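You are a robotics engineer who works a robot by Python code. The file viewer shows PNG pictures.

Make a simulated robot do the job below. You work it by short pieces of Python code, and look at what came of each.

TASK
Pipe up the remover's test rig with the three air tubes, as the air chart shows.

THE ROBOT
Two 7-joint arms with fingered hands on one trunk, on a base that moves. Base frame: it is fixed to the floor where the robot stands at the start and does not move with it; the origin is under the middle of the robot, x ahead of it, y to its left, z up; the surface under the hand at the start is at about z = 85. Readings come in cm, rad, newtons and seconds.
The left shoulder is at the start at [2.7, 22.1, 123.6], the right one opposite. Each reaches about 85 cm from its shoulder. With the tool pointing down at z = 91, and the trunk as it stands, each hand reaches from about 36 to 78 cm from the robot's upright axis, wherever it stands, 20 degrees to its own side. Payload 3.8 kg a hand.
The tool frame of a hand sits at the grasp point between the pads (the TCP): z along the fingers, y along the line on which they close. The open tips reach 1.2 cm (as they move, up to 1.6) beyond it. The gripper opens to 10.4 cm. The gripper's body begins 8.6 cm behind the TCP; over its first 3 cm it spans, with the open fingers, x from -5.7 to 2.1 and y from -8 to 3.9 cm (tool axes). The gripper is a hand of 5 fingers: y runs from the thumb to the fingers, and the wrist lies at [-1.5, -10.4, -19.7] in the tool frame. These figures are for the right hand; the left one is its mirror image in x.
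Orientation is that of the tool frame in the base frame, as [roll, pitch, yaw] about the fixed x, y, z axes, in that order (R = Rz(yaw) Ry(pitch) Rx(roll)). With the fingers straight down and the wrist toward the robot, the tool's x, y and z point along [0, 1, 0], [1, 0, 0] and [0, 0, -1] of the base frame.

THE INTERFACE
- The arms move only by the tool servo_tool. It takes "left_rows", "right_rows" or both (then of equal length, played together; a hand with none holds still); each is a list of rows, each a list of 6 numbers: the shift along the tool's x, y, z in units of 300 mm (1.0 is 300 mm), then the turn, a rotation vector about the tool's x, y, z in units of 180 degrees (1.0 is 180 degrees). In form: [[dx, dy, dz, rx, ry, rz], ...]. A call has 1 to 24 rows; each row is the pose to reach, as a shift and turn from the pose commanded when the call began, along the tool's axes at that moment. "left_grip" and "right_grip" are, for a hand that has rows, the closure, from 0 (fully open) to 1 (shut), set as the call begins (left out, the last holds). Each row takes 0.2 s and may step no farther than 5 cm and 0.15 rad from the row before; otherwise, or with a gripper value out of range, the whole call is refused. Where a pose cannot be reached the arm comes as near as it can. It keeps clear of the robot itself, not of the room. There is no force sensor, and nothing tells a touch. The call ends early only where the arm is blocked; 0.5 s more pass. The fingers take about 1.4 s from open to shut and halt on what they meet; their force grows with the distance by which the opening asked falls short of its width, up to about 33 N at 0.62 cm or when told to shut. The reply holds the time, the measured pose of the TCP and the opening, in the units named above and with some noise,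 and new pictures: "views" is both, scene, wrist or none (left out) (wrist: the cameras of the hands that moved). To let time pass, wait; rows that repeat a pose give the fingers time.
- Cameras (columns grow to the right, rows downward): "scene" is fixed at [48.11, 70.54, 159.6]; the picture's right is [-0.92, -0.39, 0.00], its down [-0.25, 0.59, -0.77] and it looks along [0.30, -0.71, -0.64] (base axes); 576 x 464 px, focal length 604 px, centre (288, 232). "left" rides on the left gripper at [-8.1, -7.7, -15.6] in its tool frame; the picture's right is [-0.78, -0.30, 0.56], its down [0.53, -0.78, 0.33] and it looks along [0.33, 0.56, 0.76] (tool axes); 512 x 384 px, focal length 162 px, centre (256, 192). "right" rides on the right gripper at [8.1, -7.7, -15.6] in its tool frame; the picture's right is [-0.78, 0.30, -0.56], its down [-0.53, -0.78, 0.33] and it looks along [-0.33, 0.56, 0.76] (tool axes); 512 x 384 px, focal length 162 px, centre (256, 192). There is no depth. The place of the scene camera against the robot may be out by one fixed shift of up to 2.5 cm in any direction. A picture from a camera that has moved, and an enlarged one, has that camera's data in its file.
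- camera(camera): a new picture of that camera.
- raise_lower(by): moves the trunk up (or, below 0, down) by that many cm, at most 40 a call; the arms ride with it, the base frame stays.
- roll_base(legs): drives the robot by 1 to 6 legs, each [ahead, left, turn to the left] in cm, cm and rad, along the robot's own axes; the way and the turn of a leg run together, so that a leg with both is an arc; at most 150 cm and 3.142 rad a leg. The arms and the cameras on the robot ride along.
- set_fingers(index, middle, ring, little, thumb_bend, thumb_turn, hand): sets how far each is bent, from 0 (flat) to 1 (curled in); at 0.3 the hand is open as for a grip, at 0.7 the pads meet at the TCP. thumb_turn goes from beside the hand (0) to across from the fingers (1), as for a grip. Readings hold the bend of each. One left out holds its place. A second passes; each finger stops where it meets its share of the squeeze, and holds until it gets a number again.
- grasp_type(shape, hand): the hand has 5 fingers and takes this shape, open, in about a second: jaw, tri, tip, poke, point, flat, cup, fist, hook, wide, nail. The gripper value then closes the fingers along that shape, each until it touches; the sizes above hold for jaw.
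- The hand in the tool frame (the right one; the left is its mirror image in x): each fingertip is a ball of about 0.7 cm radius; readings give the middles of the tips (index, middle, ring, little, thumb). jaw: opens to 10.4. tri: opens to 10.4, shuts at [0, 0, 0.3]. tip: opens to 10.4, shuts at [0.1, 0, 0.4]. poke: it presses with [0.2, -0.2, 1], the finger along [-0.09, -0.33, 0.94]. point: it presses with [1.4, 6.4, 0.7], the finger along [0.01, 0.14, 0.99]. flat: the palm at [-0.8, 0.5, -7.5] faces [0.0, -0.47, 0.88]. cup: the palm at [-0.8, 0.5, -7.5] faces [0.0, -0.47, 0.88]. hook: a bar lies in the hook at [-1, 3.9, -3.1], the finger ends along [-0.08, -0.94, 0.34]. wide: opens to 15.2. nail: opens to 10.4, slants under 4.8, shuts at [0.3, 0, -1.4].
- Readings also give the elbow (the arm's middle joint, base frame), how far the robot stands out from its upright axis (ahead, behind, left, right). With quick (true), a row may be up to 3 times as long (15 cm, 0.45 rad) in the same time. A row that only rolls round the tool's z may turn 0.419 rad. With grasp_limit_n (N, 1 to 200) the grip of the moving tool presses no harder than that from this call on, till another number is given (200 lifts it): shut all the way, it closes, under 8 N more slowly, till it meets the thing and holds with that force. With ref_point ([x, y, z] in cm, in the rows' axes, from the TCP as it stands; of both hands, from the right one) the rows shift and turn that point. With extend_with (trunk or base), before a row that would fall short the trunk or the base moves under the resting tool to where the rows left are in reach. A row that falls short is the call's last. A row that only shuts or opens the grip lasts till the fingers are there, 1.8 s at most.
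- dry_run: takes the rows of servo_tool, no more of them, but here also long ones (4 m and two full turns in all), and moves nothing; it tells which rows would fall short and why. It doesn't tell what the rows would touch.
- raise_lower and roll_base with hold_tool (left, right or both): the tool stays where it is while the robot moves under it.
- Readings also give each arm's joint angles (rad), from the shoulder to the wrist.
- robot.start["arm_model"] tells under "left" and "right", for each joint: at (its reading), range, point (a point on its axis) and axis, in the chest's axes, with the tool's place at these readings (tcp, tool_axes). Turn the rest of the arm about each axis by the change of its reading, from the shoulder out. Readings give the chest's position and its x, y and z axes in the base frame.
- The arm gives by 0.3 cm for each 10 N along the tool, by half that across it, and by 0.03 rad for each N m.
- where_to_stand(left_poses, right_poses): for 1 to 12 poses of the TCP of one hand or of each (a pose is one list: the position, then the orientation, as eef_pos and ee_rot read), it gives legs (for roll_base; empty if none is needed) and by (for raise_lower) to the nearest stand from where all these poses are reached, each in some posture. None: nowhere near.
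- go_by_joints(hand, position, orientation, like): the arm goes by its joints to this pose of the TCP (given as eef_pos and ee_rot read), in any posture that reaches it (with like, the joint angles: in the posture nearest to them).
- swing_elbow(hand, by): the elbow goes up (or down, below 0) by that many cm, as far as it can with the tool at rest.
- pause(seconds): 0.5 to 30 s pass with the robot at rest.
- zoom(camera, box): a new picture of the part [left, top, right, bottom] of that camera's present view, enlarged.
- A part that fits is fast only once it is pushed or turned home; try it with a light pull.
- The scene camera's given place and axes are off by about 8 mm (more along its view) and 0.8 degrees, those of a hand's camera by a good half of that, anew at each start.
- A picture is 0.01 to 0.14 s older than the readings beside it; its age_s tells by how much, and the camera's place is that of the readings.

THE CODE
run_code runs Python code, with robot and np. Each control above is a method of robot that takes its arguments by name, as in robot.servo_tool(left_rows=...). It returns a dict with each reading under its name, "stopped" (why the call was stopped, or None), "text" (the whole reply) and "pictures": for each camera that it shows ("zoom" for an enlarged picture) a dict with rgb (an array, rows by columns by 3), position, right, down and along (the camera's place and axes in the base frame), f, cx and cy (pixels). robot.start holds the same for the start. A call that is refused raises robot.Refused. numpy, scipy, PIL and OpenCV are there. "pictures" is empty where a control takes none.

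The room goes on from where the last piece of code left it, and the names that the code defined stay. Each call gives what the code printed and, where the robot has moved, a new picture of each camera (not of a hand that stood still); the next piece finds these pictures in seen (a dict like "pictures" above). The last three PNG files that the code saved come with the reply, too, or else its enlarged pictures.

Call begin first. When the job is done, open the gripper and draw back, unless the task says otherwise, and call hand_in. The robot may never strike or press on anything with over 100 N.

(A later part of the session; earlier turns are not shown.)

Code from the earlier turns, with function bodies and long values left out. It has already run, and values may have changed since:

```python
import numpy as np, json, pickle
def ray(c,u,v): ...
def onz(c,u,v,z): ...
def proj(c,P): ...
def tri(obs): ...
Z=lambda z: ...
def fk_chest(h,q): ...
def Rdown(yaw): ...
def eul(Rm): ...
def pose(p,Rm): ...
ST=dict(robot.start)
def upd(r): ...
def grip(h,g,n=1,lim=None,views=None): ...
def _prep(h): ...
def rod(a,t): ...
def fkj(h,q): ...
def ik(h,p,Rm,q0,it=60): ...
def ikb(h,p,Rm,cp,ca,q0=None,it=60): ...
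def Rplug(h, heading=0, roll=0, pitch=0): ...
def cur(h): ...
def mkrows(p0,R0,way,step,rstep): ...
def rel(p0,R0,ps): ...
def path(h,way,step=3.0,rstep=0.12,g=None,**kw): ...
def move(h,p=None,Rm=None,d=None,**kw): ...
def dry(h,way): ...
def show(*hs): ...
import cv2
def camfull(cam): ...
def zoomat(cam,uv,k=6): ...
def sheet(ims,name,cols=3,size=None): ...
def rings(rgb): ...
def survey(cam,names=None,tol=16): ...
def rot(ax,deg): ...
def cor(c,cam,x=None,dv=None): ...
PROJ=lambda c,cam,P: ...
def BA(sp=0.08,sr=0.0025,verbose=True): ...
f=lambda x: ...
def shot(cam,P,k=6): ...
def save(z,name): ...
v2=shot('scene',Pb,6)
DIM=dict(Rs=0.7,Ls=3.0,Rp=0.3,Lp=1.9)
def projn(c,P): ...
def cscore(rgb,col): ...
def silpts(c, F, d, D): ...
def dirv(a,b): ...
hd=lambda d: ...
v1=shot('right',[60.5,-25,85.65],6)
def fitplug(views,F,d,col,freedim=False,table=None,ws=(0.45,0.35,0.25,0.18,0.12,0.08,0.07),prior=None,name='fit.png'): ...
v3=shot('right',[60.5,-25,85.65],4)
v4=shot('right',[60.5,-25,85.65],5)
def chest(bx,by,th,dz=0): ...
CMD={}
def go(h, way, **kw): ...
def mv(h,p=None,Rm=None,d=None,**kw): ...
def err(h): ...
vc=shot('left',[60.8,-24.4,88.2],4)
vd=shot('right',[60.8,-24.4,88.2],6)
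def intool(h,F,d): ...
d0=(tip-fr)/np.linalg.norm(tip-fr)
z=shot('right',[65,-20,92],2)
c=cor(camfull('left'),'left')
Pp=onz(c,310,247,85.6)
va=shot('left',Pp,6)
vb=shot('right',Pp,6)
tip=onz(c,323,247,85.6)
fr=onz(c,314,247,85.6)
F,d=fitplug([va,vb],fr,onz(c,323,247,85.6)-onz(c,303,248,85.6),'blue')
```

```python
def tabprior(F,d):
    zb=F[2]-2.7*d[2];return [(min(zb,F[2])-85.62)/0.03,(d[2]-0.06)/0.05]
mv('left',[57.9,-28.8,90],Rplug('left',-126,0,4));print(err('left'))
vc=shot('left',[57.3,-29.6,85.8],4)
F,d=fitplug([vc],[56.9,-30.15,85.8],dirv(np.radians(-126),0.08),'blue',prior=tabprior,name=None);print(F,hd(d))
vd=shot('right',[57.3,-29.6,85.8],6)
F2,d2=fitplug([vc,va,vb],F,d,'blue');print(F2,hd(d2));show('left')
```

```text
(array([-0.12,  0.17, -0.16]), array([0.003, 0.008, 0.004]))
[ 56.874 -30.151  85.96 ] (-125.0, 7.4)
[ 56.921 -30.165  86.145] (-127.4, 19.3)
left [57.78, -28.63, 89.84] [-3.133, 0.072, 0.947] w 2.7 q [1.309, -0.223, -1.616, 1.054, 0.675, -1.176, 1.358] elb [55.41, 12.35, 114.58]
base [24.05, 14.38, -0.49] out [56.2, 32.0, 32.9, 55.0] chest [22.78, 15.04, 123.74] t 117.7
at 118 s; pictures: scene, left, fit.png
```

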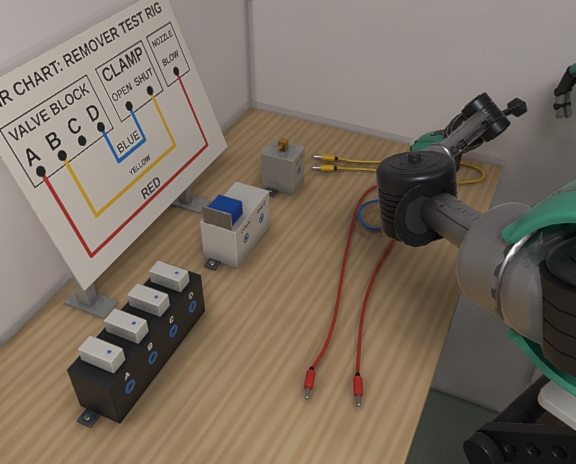

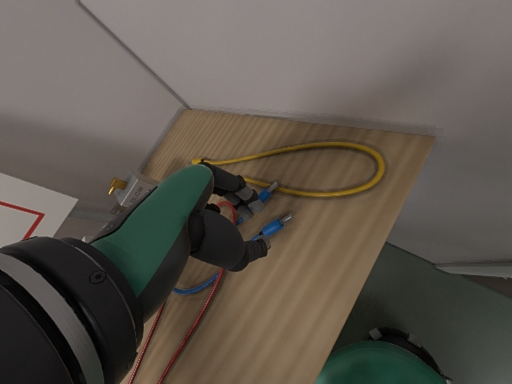

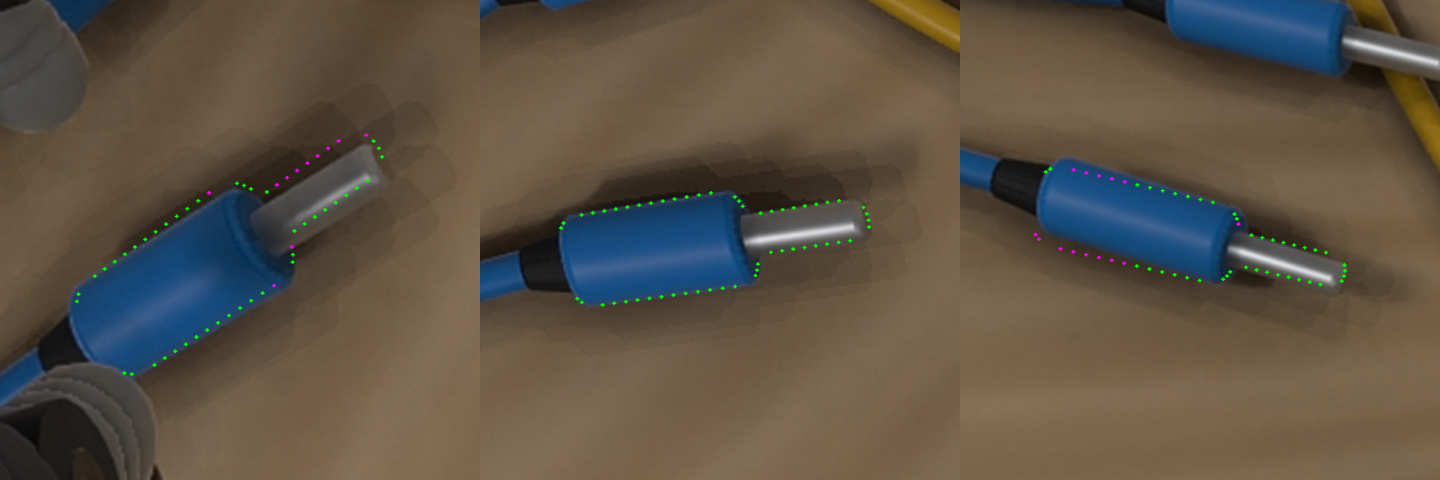

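```python
def fitplug(views,F,d,col,freedim=False,ws=(0.5,0.4,0.3,0.2,0.15,0.1,0.08,0.07),prior=None,name='fit.png',sig=None):
    d=np.array(d,float)/np.linalg.norm(d);nv=len(views);sig=np.repeat(sig if sig is not None else ([0.1]*nv if nv>1 else [1e-3]),2)
    x=np.r_[F,np.arctan2(d[1],d[0]),np.arcsin(d[2]),[DIM[k] for k in('Rs','Ls','Rp','Lp')],np.zeros(2*nv)];xi=x.copy()
    DD=lambda x:dict(zip(('Rs','Ls','Rp','Lp'),x[5:9]))
    def VV(x):
        return [dict(v,position=v['position']+v['right']*x[9+2*i]+v['down']*x[10+2*i]) for i,v in enumerate(views)]
    feats=[(cscore(v['rgb'],col),cv2.GaussianBlur(v['rgb'],(0,0),1.0).astype(np.float32)) for v in views]
    for w in ws:
        M=[];fd=freedim and w<0.3
        for v,(cs,im) in zip(VV(x),feats):
            P,N,lab=silpts(v,x[:3],dirv(x[3],x[4]),DD(x));uv=projn(v,P)
            n2=projn(v,P+0.05*N)-uv
            tg=np.cross(N,P-v['position']);tg/=np.linalg.norm(tg,axis=1)[:,None]
            ax=projn(v,P+0.05*tg)-uv;ax/=np.linalg.norm(ax,axis=1)[:,None]
            n2-=ax*(n2*ax).sum(1)[:,None]
            scs=np.linalg.norm(n2,axis=1)/0.05;n2/=np.linalg.norm(n2,axis=1)[:,None]
            T=np.zeros_like(uv);W=np.zeros(len(uv))
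            for i in range(len(uv)):
                sc=scs[i];ww=w if lab[i]!=2 else min(w,0.15);ts=np.arange(-ww*sc-1,ww*sc+1.01,0.25)
                def smp(I,o):
                    q=uv[i]+np.outer(ts+o,n2[i])-0.5
                    return cv2.remap(I,q[:,0].astype(np.float32)[None],q[:,1].astype(np.float32)[None],cv2.INTER_LINEAR,borderMode=cv2.BORDER_REPLICATE)[0]
                if lab[i]<2:
                    g=smp(cs,-1.2)-smp(cs,1.2);ok=0.2
                else:
                    a,b=smp(im,-1.2),smp(im,1.2)
                    ch=lambda a:a/(a.sum(1)[:,None]+30)
                    g=np.linalg.norm(ch(a)-ch(b),axis=1)*8+0.2*np.abs(np.log((a.sum(1)+30)/(b.sum(1)+30)));ok=0.12
                j=np.argmax(g*np.exp(-0.5*(ts/(ww*sc*1.5+1))**2));
                if g[j]>ok and 0<j<len(ts)-1: T[i]=uv[i]+n2[i]*ts[j];W[i]=(1 if lab[i]<2 or w<0.2 else 0.2)/sc
            M.append((T,n2,W))
        def dat(y):
            r=[]
            for v,(T,n2,W) in zip(VV(y),M):
                P,N,lab=silpts(v,y[:3],dirv(y[3],y[4]),DD(y));r.append(((projn(v,P)-T)*n2).sum(1)*W/0.02)
            return np.concatenate(r)
        def pri(y):
            r=np.r_[(y[5:9]-xi[5:9])/(0.3 if fd else 1e-4),(y[:5]-xi[:5])/[.7,.7,.7,.3,.3],y[9:]/sig]
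            if prior is not None: r=np.r_[r,prior(y[:3],dirv(y[3],y[4]))]
            return r
        y=x.copy();r0=dat(y);p0=pri(y);I=np.eye(len(y))*1e-4
        J=np.array([(dat(y+e)-r0)/1e-4 for e in I]).T;Jp=np.array([(pri(y+e)-p0)/1e-4 for e in I]).T
        wt=np.ones(len(r0))
        for k in range(12):
            H=(J.T*wt)@J+Jp.T@Jp;dy=-np.linalg.solve(H,(J.T*wt)@r0+Jp.T@p0);wt=1/(1+((r0+J@dy)/max(1,w/0.1))**2)
        x=y+dy
    ims=[]
    for v,(T,n2,W) in zip(VV(x),M):
        P,N,lab=silpts(v,x[:3],dirv(x[3],x[4]),DD(x));uv=projn(v,P);cc=uv.mean(0);hw=int(max(np.ptp(uv,axis=0))*0.75)+5;k=480/(2*hw)
        A=np.array([[k,0,239.5-k*(cc[0]-.5)],[0,k,239.5-k*(cc[1]-.5)]]);im=cv2.warpAffine(v['rgb'],A,(480,480),flags=cv2.INTER_CUBIC)
        for p,wt_ in zip(uv,W): cv2.circle(im,tuple(np.round(((p-cc)*k+239.5)*8).astype(int).tolist()),10,(0,255,0) if wt_>0 else (255,0,255),-1,cv2.LINE_AA,3)
        ims.append(im)
    if name: sheet(ims,name)
    if freedim: print('dims',{k:round(float(v),3) for k,v in DD(x).items()})
    global FITINFO;FITINFO=dict(off=x[9:].round(2),sd=np.sqrt(np.diag(np.linalg.inv(H)))[:5].round(3),views=VV(x))
    return x[:3],dirv(x[3],x[4])
F2,d2=fitplug([vc,va,vb],F,d,'blue',freedim=True);print(F2,hd(d2),FITINFO['off'],FITINFO['sd'])
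F3,d3=fitplug([v1,v2,v3,v4],[60.25,-24.95,85.9],dirv(np.radians(-134),0.1),'blue',freedim=True,name='t.png');print(F3,hd(d3),FITINFO['off'],FITINFO['sd'])
```

```text
dims {'Rs': 0.694, 'Ls': 2.739, 'Rp': 0.253, 'Lp': 1.817}
[ 56.865 -30.241  86.169] (-125.5, 11.7) [ 0.03 -0.11  0.03  0.02 -0.07  0.04] [0.08  0.057 0.191 0.004 0.009]
dims {'Rs': 0.694, 'Ls': 2.749, 'Rp': 0.253, 'Lp': 1.803}
[ 60.168 -24.832  86.311] (-134.4, 8.5) [-0.01 -0.14  0.1  -0.18  0.07  0.17 -0.17 -0.08] [0.041 0.062 0.086 0.002 0.005]
at 118 s; pictures: fit.png, t.png
```

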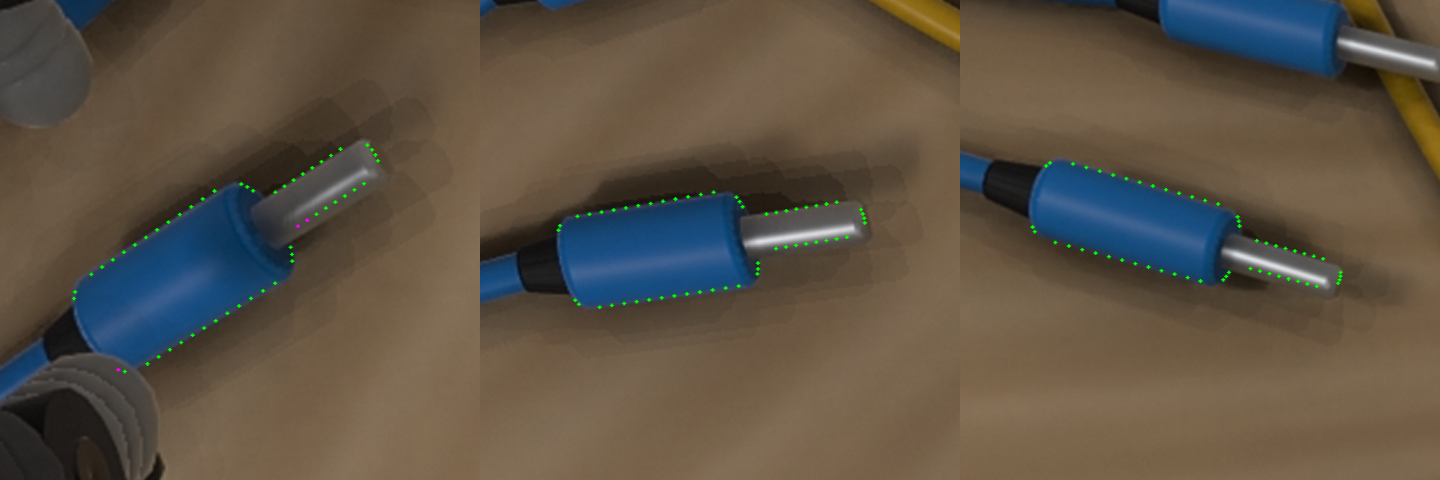

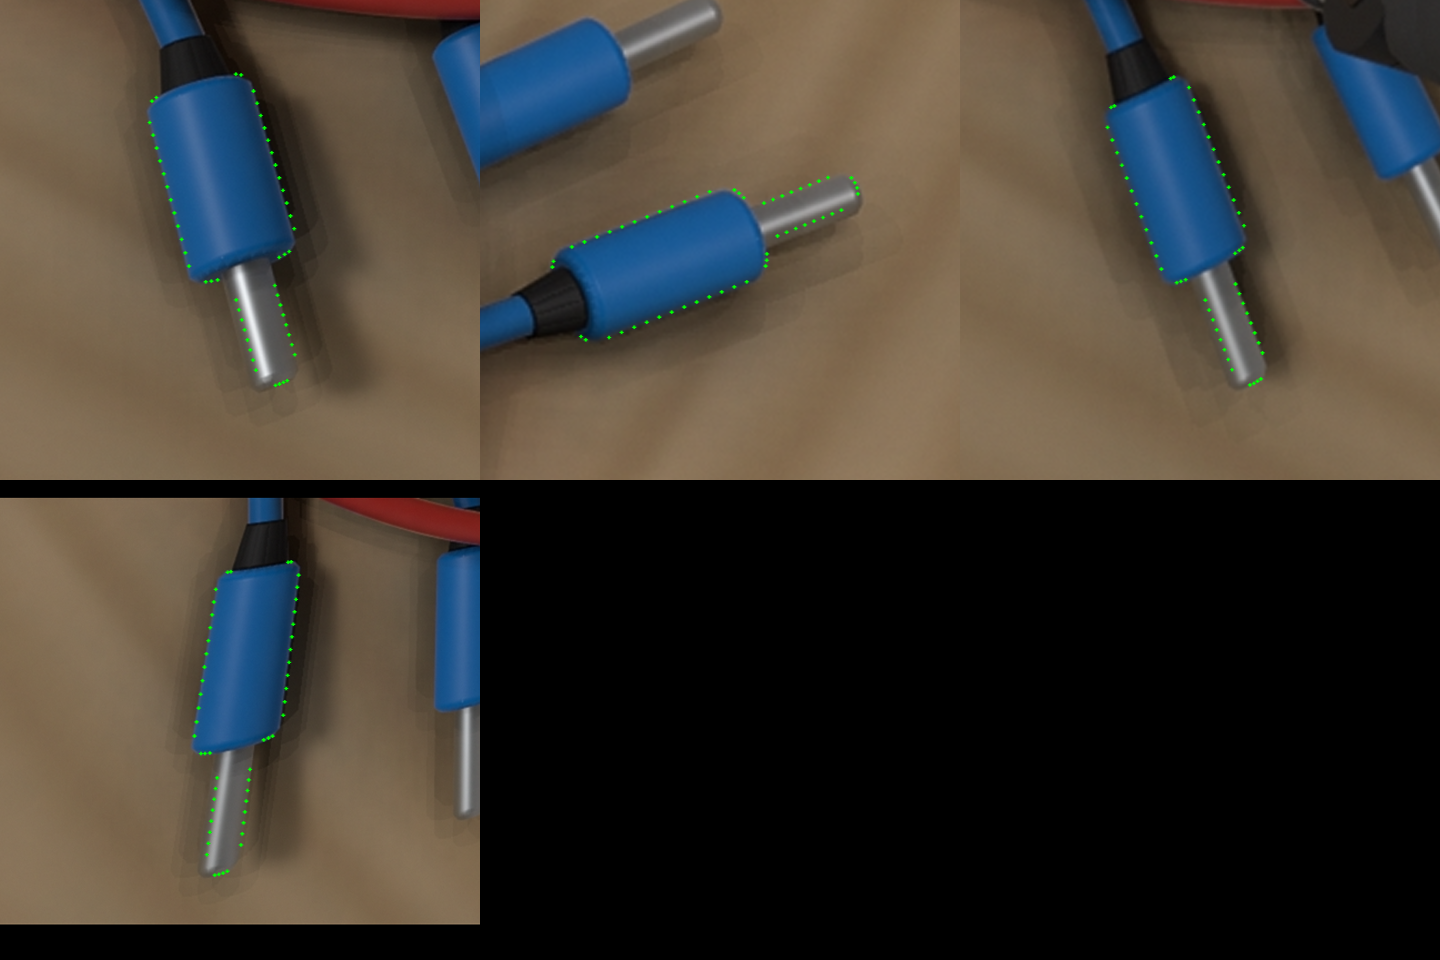

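```python
DIM.update(Rs=0.7,Ls=2.77,Rp=0.28,Lp=1.82)
def tabprior(F,d):
    zb=F[2]-2.7*d[2];return [(min(zb,F[2])-85.68)/0.03,(d[2]-0.12)/0.08]
def drawtips(v,h):
    im=v['rgb'].copy();p,Rm=cur(h)
    for i in(0,1,4):
        c=p+Rm@np.array(ST[h+'_fingertips'][i]);w=c-v['position'];w/=np.linalg.norm(w);e1=np.cross(w,[0,0,1.]);e1/=np.linalg.norm(e1);e2=np.cross(w,e1)
        for t in np.linspace(0,6.28,24): cv2.circle(im,tuple(np.round((projn(v,c+0.7*(np.cos(t)*e1+np.sin(t)*e2))-.5)*8).astype(int).tolist()),7,(255,255,0),-1,cv2.LINE_AA,3)
    return im
Fb,db=np.array([56.87,-30.22,86.15]),dirv(np.radians(-125.5),np.radians(11))
G=Fb-1.6*db;print(G)
mv('left',[G[0],G[1],87.0],Rplug('left',-125.5,0,8),step=1.5);print(err('left'))
ims=[]
for z in (86.6,86.4,86.2,86.0,85.85,85.7):
    mv('left',[G[0],G[1],z]);print(z,ST['left_eef_pos'][2],err('left'),ST['left_fingertips'][:2],ST['left_fingertips'][4])
    if z in(86.6,85.7):
        ims+=[drawtips(shot('left',G,6),'left'),drawtips(shot('right',G,6),'left')]
sheet(ims,'s.png',cols=2)
```

```text
[ 57.782 -28.941  85.845]
(array([-0.17, -0.07,  0.04]), array([ 0.002, -0.   ,  0.002]))
86.6 86.65 (array([-0.04, -0.06,  0.05]), array([ 0.002, -0.   ,  0.002])) [[-0.89, 1.98, 0.37], [0.77, 2.01, 0.36]] [-0.02, -2.09, 0.34]
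86.4 86.54 (array([-0.13,  0.1 ,  0.14]), array([ 0.002, -0.   ,  0.002])) [[-0.89, 1.98, 0.37], [0.77, 2.01, 0.36]] [-0.02, -2.09, 0.34]
86.2 86.31 (array([-0.09,  0.05,  0.11]), array([ 0.001, -0.001,  0.001])) [[-0.89, 1.98, 0.37], [0.89, 1.91, 0.38]] [-0.02, -2.09, 0.34]
86.0 86.39 (array([-0.1 ,  0.09,  0.39]), array([ 0.001, -0.003, -0.001])) [[-0.89, 1.98, 0.37], [0.94, 1.87, 0.37]] [-0.02, -2.09, 0.34]
85.85 86.44 (array([-0.15,  0.08,  0.59]), array([-0.003, -0.007, -0.002])) [[-0.89, 1.98, 0.37], [0.93, 1.9, 0.39]] [0.03, -2.19, 0.27]
85.7 86.41 (array([-0.12,  0.04,  0.71]), array([-0.003, -0.01 , -0.001])) [[-0.89, 1.98, 0.37], [0.94, 1.92, 0.28]] [0.03, -2.19, 0.27]
at 122 s; pictures: scene, left, s.png
```

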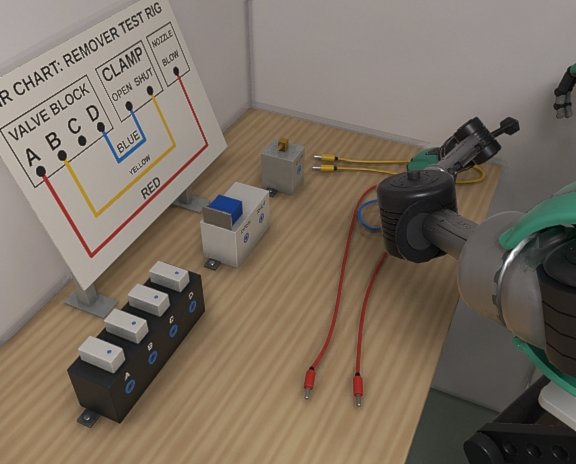

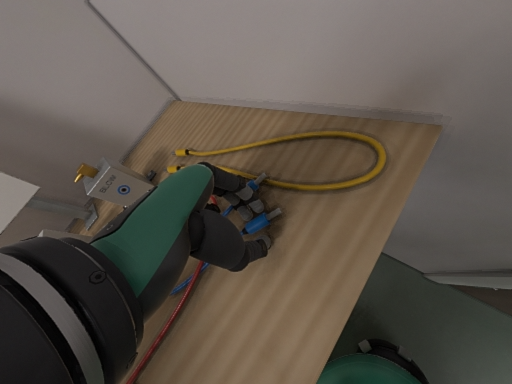

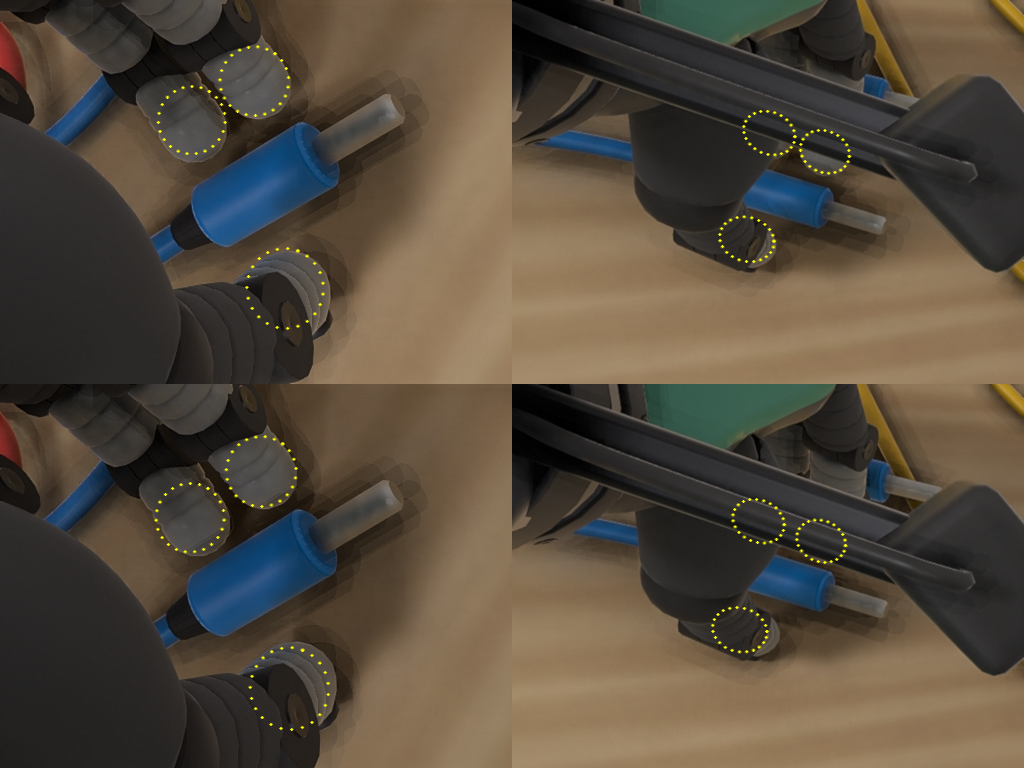

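```python
mv('left',[G[0]+0.05,G[1]+0.05,86.25])
grip('left',1.0,lim=6);grip('left',1.0,n=3);print(err('left'),ST['left_grip_width'],ST['left_fingertips'][:2],ST['left_fingertips'][4])
ims=[drawtips(shot('left',G,6),'left')]
mv('left',d=[0,0,2.4],step=0.8);print(err('left'),ST['left_grip_width'],ST['left_fingertips'][:2],ST['left_fingertips'][4])
ims+=[drawtips(shot('left',G+[0,0,2.4],6),'left')]
upd(robot.pause(seconds=5));print(ST['left_grip_width'],ST['left_fingertips'][:2],ST['left_fingertips'][4])
va=shot('left',G+[0,0,2.4],6);vb=shot('right',G+[0,0,2.4],6)
ims+=[drawtips(va,'left'),vb['rgb']]
sheet(ims,'s.png',cols=2)
```

```text
(array([-0.09,  0.05, -0.01]), array([0.002, 0.   , 0.001])) 0.77 [[-0.83, 0.96, 0.44], [0.92, 0.94, 0.44]] [-0.09, -1.49, 0.26]
(array([-0.06,  0.06,  0.04]), array([ 0.001, -0.001,  0.002])) 0.85 [[-0.83, 0.96, 0.44], [0.92, 0.94, 0.44]] [-0.09, -1.49, 0.26]
1.03 [[-0.97, 0.92, 0.4], [0.92, 0.94, 0.44]] [-0.16, -1.5, 0.29]
at 131 s; pictures: scene, left, s.png
```

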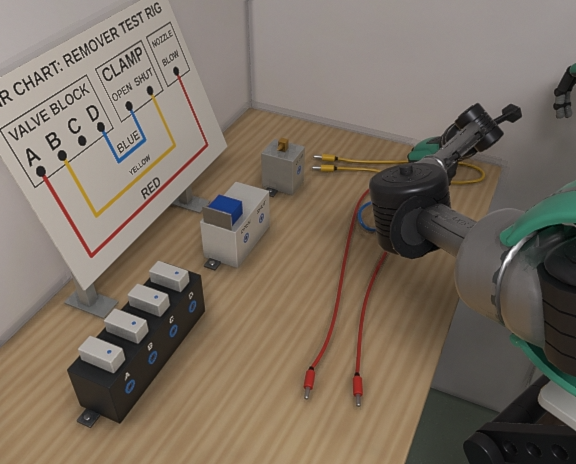

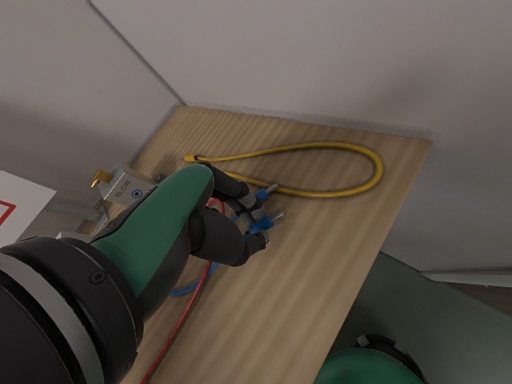

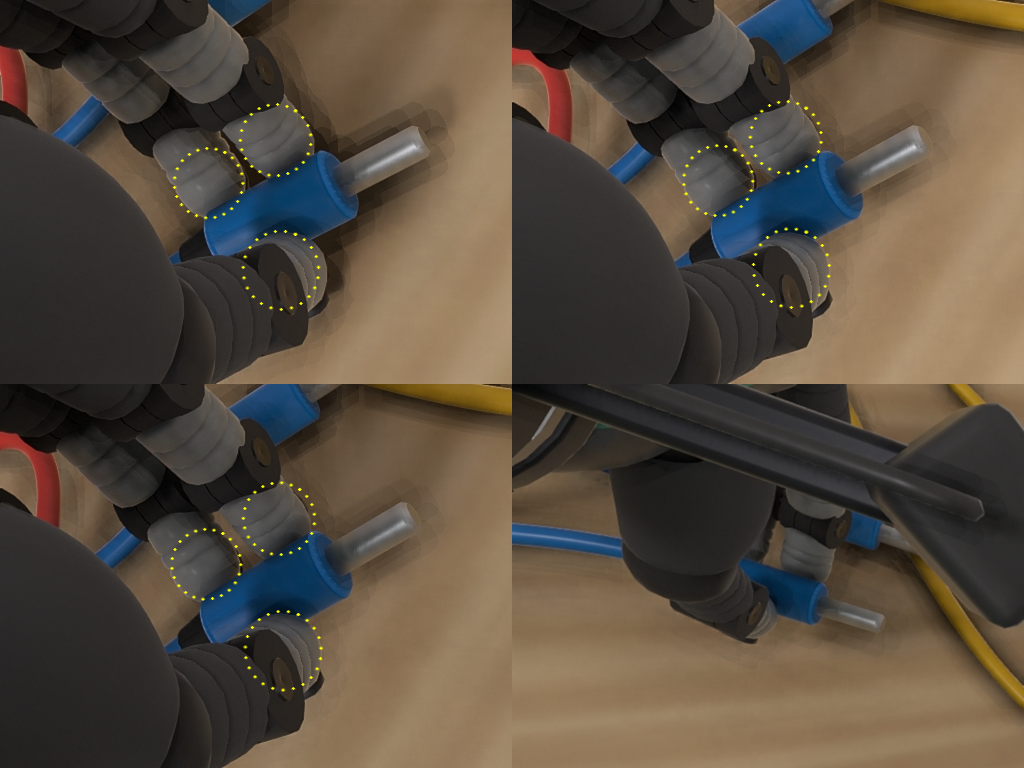

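```python
def toolcam(v,h):
    # the camera of hand h expressed in its tool frame, free of reading noise
    p,Rm=cur(h);o=dict(v)
    o.update(position=Rm.T@(v['position']-p),right=Rm.T@v['right'],down=Rm.T@v['down'],along=Rm.T@v['along']);return o
def ownshot(h):
    box=[224,190,310,254] if h=='left' else [202,190,288,254]
    z=cor(robot.zoom(camera=h,box=box)['pictures']['zoom'],h);z['cam']=h;return z
for i in range(3):
    va=ownshot('left');vb=shot('right',G+[0,0,2.4],6);t=toolcam(va,'left');print(t['position'],t['along'])
    p,Rm=cur('left')
    F,d=fitplug([va,vb],p+Rm@[-1.6,-0.3,0.4],Rm@[-1,0,-0.1],'blue',name='fit%d.png'%i,sig=[0.03,0.12]);print(ST['time'],intool('left',F,d),FITINFO['sd'],ST['left_grip_width'])
    if i<2: upd(robot.pause(seconds=4))
```

```text
[ -7.978  -7.485 -15.283] [0.327 0.557 0.764]
131.2 (array([-1.459, -0.189,  0.889]), array([-1.   , -0.004, -0.029])) [0.055 0.031 0.104 0.008 0.015] 1.03
[ -7.97   -7.477 -15.274] [0.327 0.557 0.764]
135.2 (array([-1.423, -0.267,  0.829]), array([-0.998, -0.054, -0.043])) [0.055 0.031 0.105 0.008 0.014] 0.97
[ -7.979  -7.471 -15.273] [0.327 0.557 0.764]
139.2 (array([-1.389, -0.182,  0.995]), array([-0.999, -0.026, -0.018])) [0.057 0.031 0.11  0.008 0.015] 0.8
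at 139 s; pictures: scene, fit0.png, fit1.png, fit2.png
```

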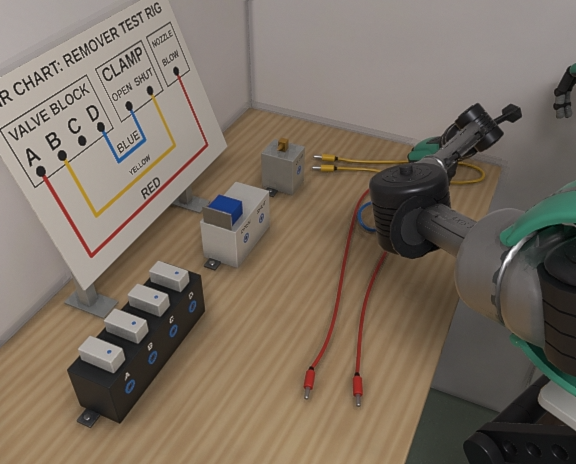

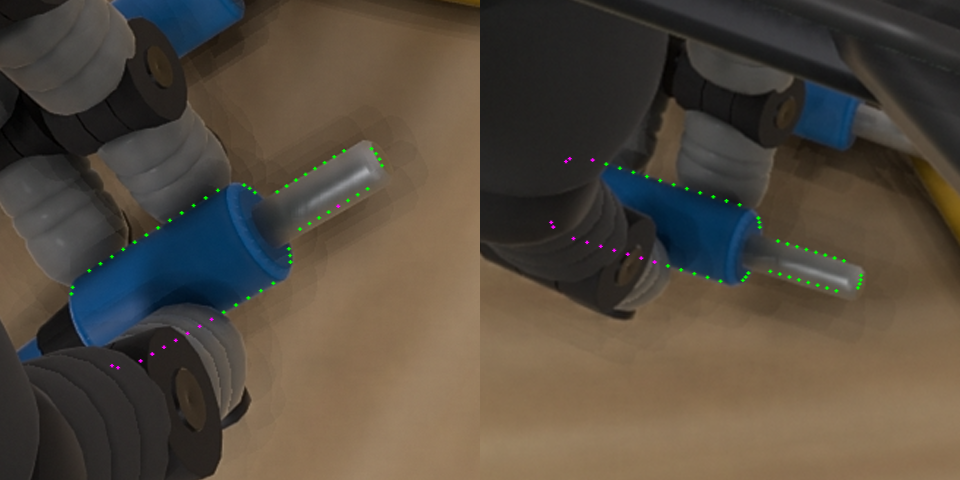

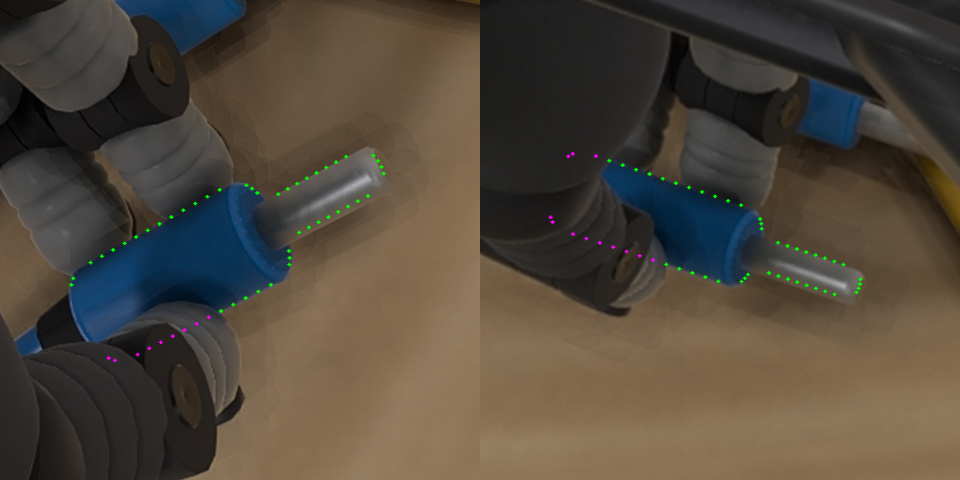

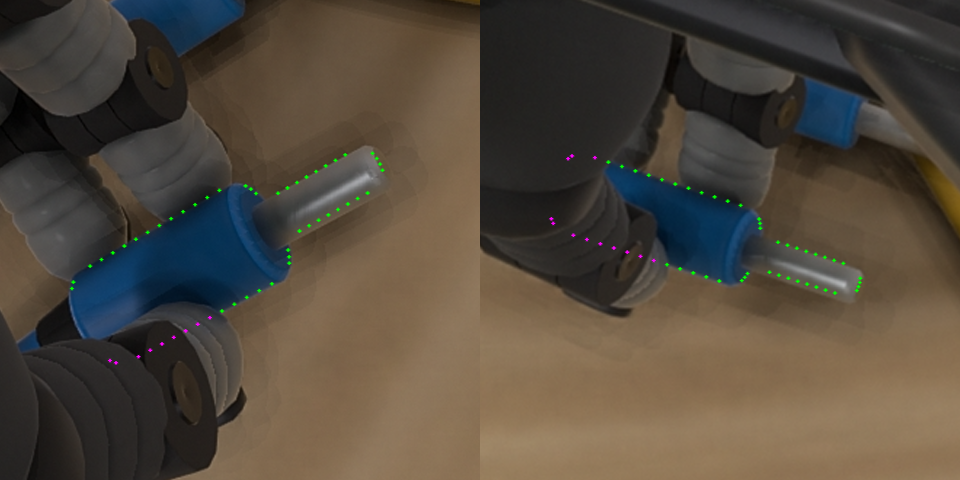

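```python
mv('left',d=[0,0,-2.1],step=0.8)
grip('left',0.75);mv('left',d=[0,0,5],step=1.5)
upd(robot.grasp_type(shape='nail',hand='left'))
grip('left',0.76,n=5);print(ST['left_grip_width'],ST['left_fingertips'])
vc=shot('left',G,4)
F,d=fitplug([vc,shot('right',G,6)],Fb,db,'blue',prior=tabprior);print(F,hd(d),err('left'))
p,Rm=cur('left')
sheet([drawtips(shot('left',p+Rm@[0,0,-1],4),'left'),drawtips(shot('right',p+Rm@[0,0,-1],6),'left')],'s.png')
```

```text
2.53 [[-0.12, 2.01, -1.44], [0.93, -0.4, -4.64], [2.53, -0.68, -5.49], [3.64, -0.8, -6.21], [-0.22, -2.0, -1.42]]
[ 56.562 -29.975  86.261] (-127.0, 12.9) (array([-0.26,  0.11,  0.05]), array([0.002, 0.   , 0.001]))
at 147 s; pictures: scene, left, fit.png, s.png
```

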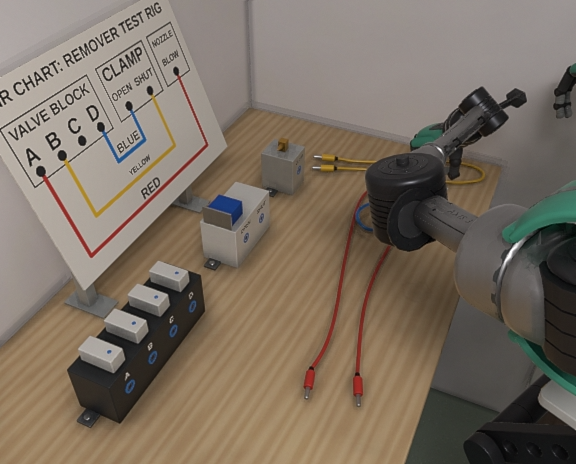

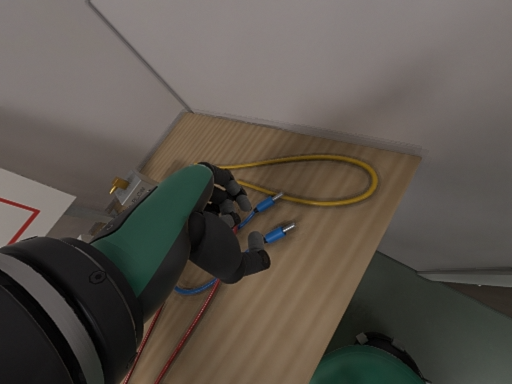

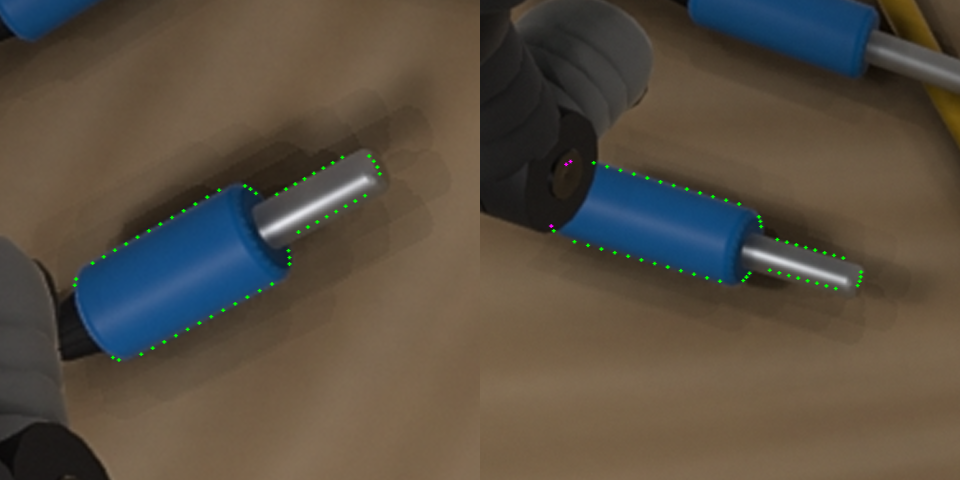

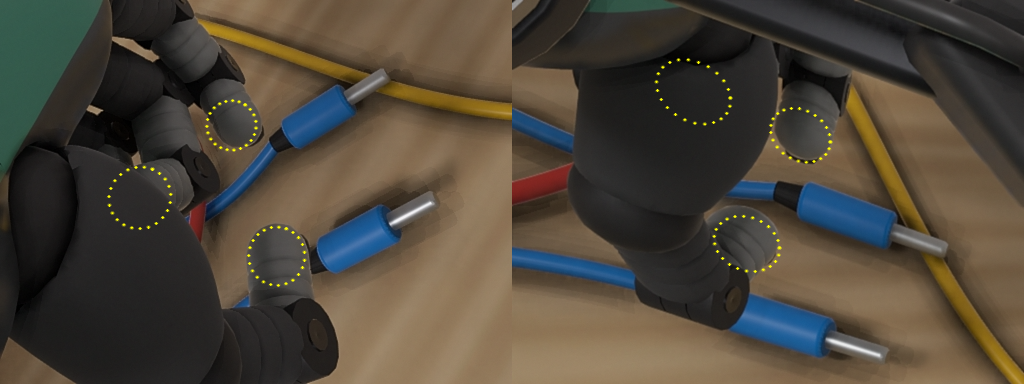

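```python
def pinchpt(h):
    t=np.array(ST[h+'_fingertips']);return (t[0]+t[4])/2
def descend(h,zs):
    p0=CMD[h][0].copy()
    for z in zs:
        mv(h,[p0[0],p0[1],p0[2]+z],step=1.0);pm,Rm=cur(h);print(z,'pinch z %.2f'%(pm+Rm@pinchpt(h))[2],err(h)[0],ST[h+'_fingertips'][0],ST[h+'_fingertips'][4])
G=F-1.55*d;Rg=Rplug('left',-127,0,20);off=Rg@np.array([-0.17,0,-1.43])
mv('left',[G[0]-off[0]+0.15,G[1]-off[1]-0.08,86.8-off[2]],Rg,step=1.5)
descend('left',[-0.4,-0.7,-0.9,-1.1])
va=ownshot('left');vb=shot('right',G,6)
sheet([drawtips(va,'left'),vb['rgb']],'s.png')
```

```text
-0.4 pinch z 86.33 [-0.05 -0.04 -0.07] [-0.12, 2.01, -1.44] [-0.22, -2.0, -1.42]
-0.7 pinch z 86.29 [-0.13 -0.04  0.19] [-0.12, 2.01, -1.44] [-0.22, -2.0, -1.42]
-0.9 pinch z 86.02 [-0.06  0.13  0.12] [-0.12, 2.01, -1.44] [-0.22, -2.0, -1.42]
-1.1 pinch z 85.80 [-0.11  0.14  0.1 ] [-0.12, 2.01, -1.44] [-0.22, -2.0, -1.42]
at 151 s; pictures: scene, left, s.png
```

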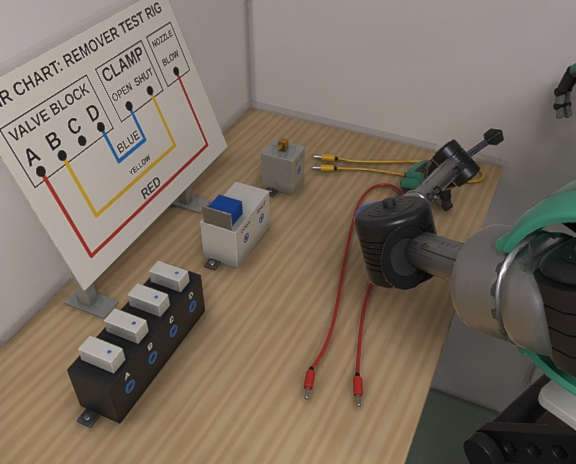

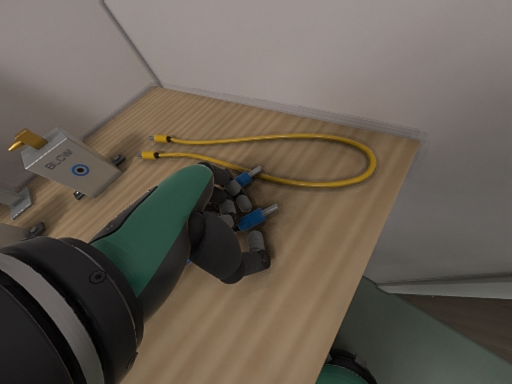

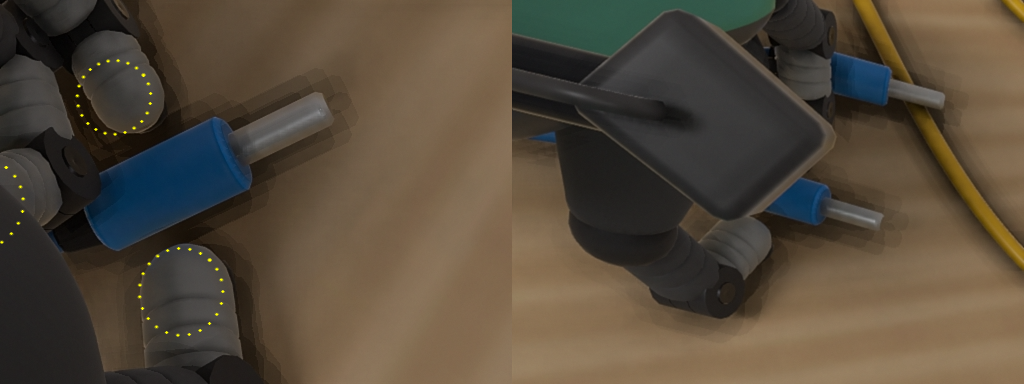

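```python
descend('left',[-0.15,-0.3])
grip('left',1.0,lim=6);grip('left',1.0,n=2);print(err('left'),ST['left_grip_width'],ST['left_fingertips'])
ims=[drawtips(ownshot('left'),'left')]
mv('left',d=[0,0,2.4],step=0.8);print(err('left'),ST['left_grip_width'],ST['left_fingertips'])
ims+=[drawtips(ownshot('left'),'left')]
upd(robot.pause(seconds=4));print(ST['left_grip_width'],ST['left_fingertips'])
va=ownshot('left');vb=shot('right',G+[0,0,2.4],6)
ims+=[drawtips(va,'left'),vb['rgb']]
sheet(ims,'s.png',cols=2)
```

```text
-0.15 pinch z 85.79 [-0.08  0.17  0.22] [-0.27, 1.93, -1.43] [-0.22, -2.0, -1.42]
-0.3 pinch z 85.78 [-0.1   0.17  0.36] [-0.27, 1.93, -1.43] [-0.22, -2.0, -1.42]
(array([-0.18,  0.02,  0.4 ]), array([-0.001, -0.002,  0.005])) 0.83 [[-0.44, 0.98, -1.4], [0.9, -0.41, -5.2], [2.48, -0.72, -6.04], [3.53, -0.71, -6.73], [-0.23, -1.47, -1.47]]
(array([-0.06,  0.1 , -0.1 ]), array([ 0.001, -0.002,  0.006])) 0.86 [[-0.4, 1.09, -1.29], [0.84, -0.26, -5.46], [2.53, -0.54, -6.2], [3.65, -0.67, -6.8], [-0.23, -1.47, -1.47]]
0.87 [[-0.4, 1.09, -1.29], [0.84, -0.26, -5.46], [2.46, -0.61, -6.07], [3.65, -0.67, -6.8], [-0.23, -1.47, -1.47]]
at 159 s; pictures: scene, left, s.png
```

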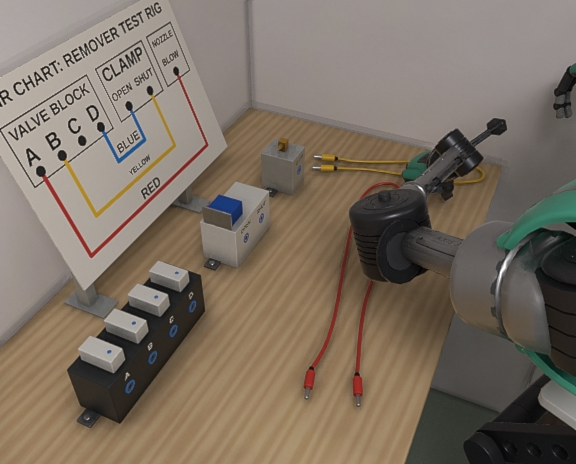

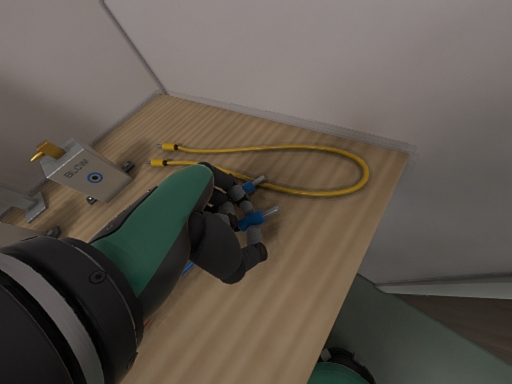

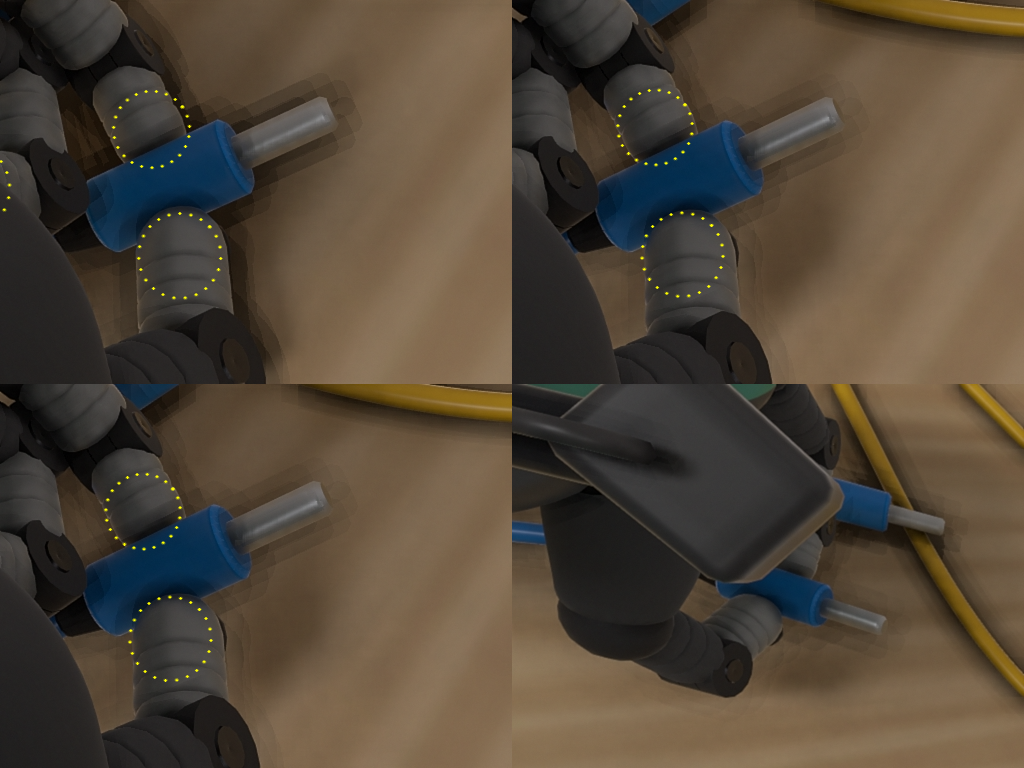

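```python
p,Rm=cur('left')
F,d=fitplug([va,vb],p+Rm@[-1.8,-0.2,-1.2],Rm@[-1,0,0.14],'blue',name=None,sig=[0.03,0.12]);print(intool('left',F,d),hd(d))
ims=[]
for p_,hh,pt in (([57,-29,91],-125,20),([58,-29,97],-120,25),([60,-28,104],-110,30)):
    mv('left',p_,Rplug('left',hh,0,pt),step=1.5);print(ST['left_grip_width'],ST['left_fingertips'][0],ST['left_fingertips'][4]);ims.append(ownshot('left')['rgb'])
    if ST['left_grip_width']<0.5: break
ims.append(shot('right',[63,-22,92],2)['rgb'])
sheet(ims,'s.png',cols=2);show('left')
```

```text
(array([-1.818, -0.259, -1.118]), array([-0.995, -0.063,  0.075])) (-130.4, 15.5)
0.75 [-0.38, 0.89, -1.33] [-0.23, -1.47, -1.47]
0.68 [-0.38, 0.89, -1.33] [-0.23, -1.47, -1.47]
0.69 [-0.36, 1.0, -1.25] [-0.31, -1.31, -1.55]
left [59.98, -28.03, 104.18] [-3.135, 0.52, 1.224] w 0.69 q [1.34, 0.042, -1.349, 1.48, 0.611, -1.264, 1.745] elb [60.81, 17.98, 115.65]
base [24.04, 14.39, -0.49] out [57.0, 32.0, 32.9, 55.0] chest [22.84, 15.02, 123.83] t 163.6
at 164 s; pictures: scene, left, s.png
```

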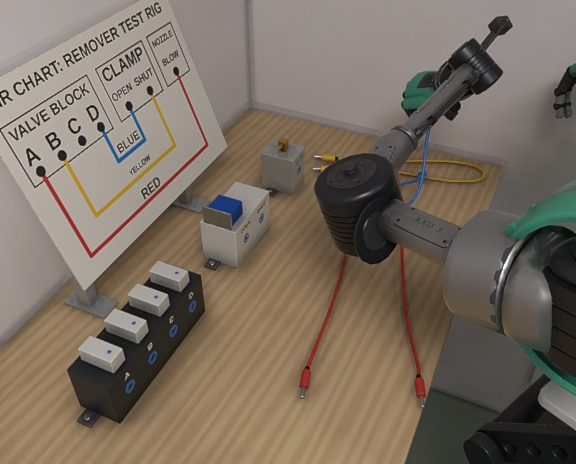

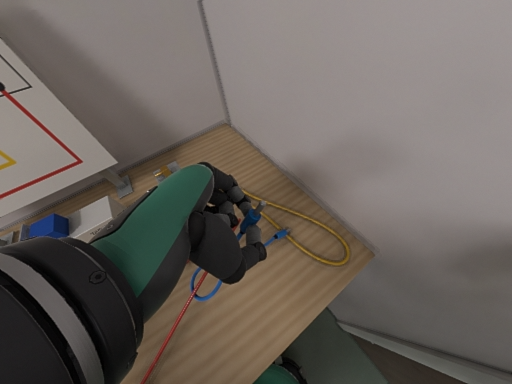

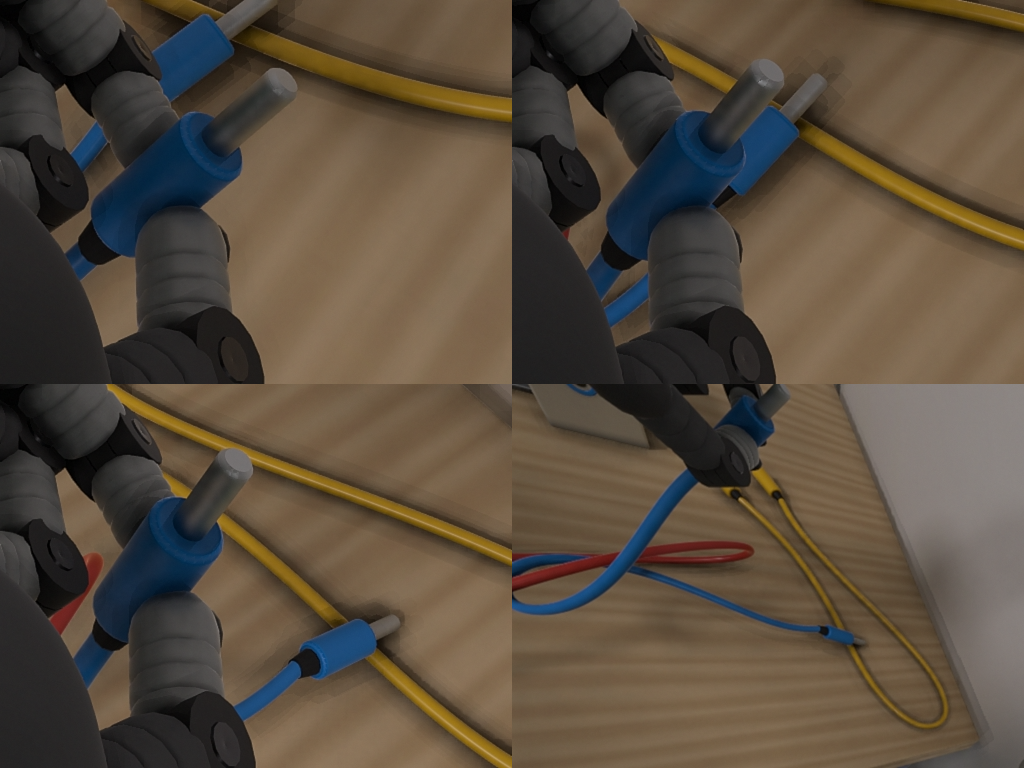

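```python
c=camfull('right');save(c,'a.png')
z=robot.zoom(camera='left',box=[120,180,320,384])['pictures']['zoom'];save(z,'b.png')
z=robot.zoom(camera='scene',box=[280,100,500,280])['pictures']['zoom'];save(z,'c.png')
sc=cor(camfull('scene'),'scene');print(onz(sc,423,405,85.7),onz(sc,303,397,85.7))
```

```text
[48.448 20.268 85.7  ] [64.422 25.544 85.7  ]
at 164 s; pictures: a.png, b.png, c.png
```

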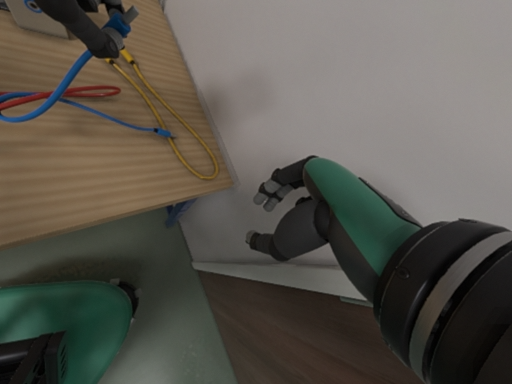

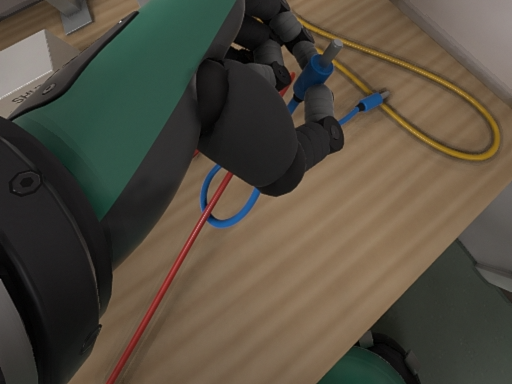

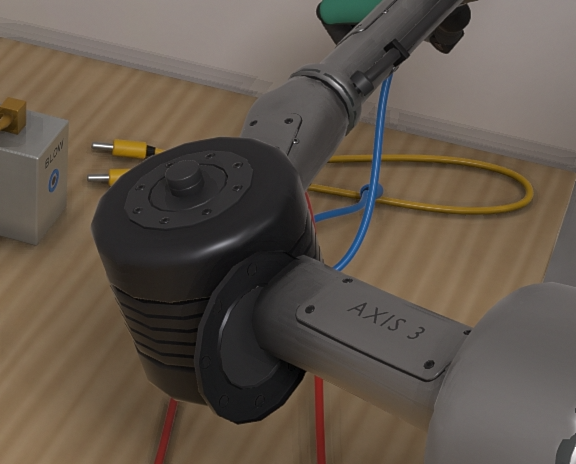

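```python
ims=[]
for p_,hh,pt in (([61,-30,109],-110,35),([62,-31,114],-105,40)):
    mv('left',p_,Rplug('left',hh,0,pt),step=1.5);print(ST['left_grip_width'],ST['left_fingertips'][0],ST['left_fingertips'][4])
    ims+=[robot.zoom(camera='left',box=[120,150,360,330])['pictures']['zoom']['rgb'],robot.zoom(camera='right',box=[0,20,240,200])['pictures']['zoom']['rgb']]
sheet(ims,'s.png',cols=2);show('left')
```

```text
0.41 [-0.28, 0.63, -1.37] [-0.39, -1.07, -1.62]
0.0 [-0.39, 0.32, -1.39] [-0.26, -0.85, -1.49]
left [62.06, -31.1, 114.15] [3.141, 0.694, 1.311] w 0.0 q [1.443, -0.016, -1.227, 1.393, 0.634, -1.258, 1.813] elb [60.53, 16.15, 119.16]
base [24.05, 14.39, -0.49] out [59.4, 32.0, 32.9, 55.0] chest [22.72, 14.95, 123.94] t 167.4
at 168 s; pictures: scene, left, s.png
```

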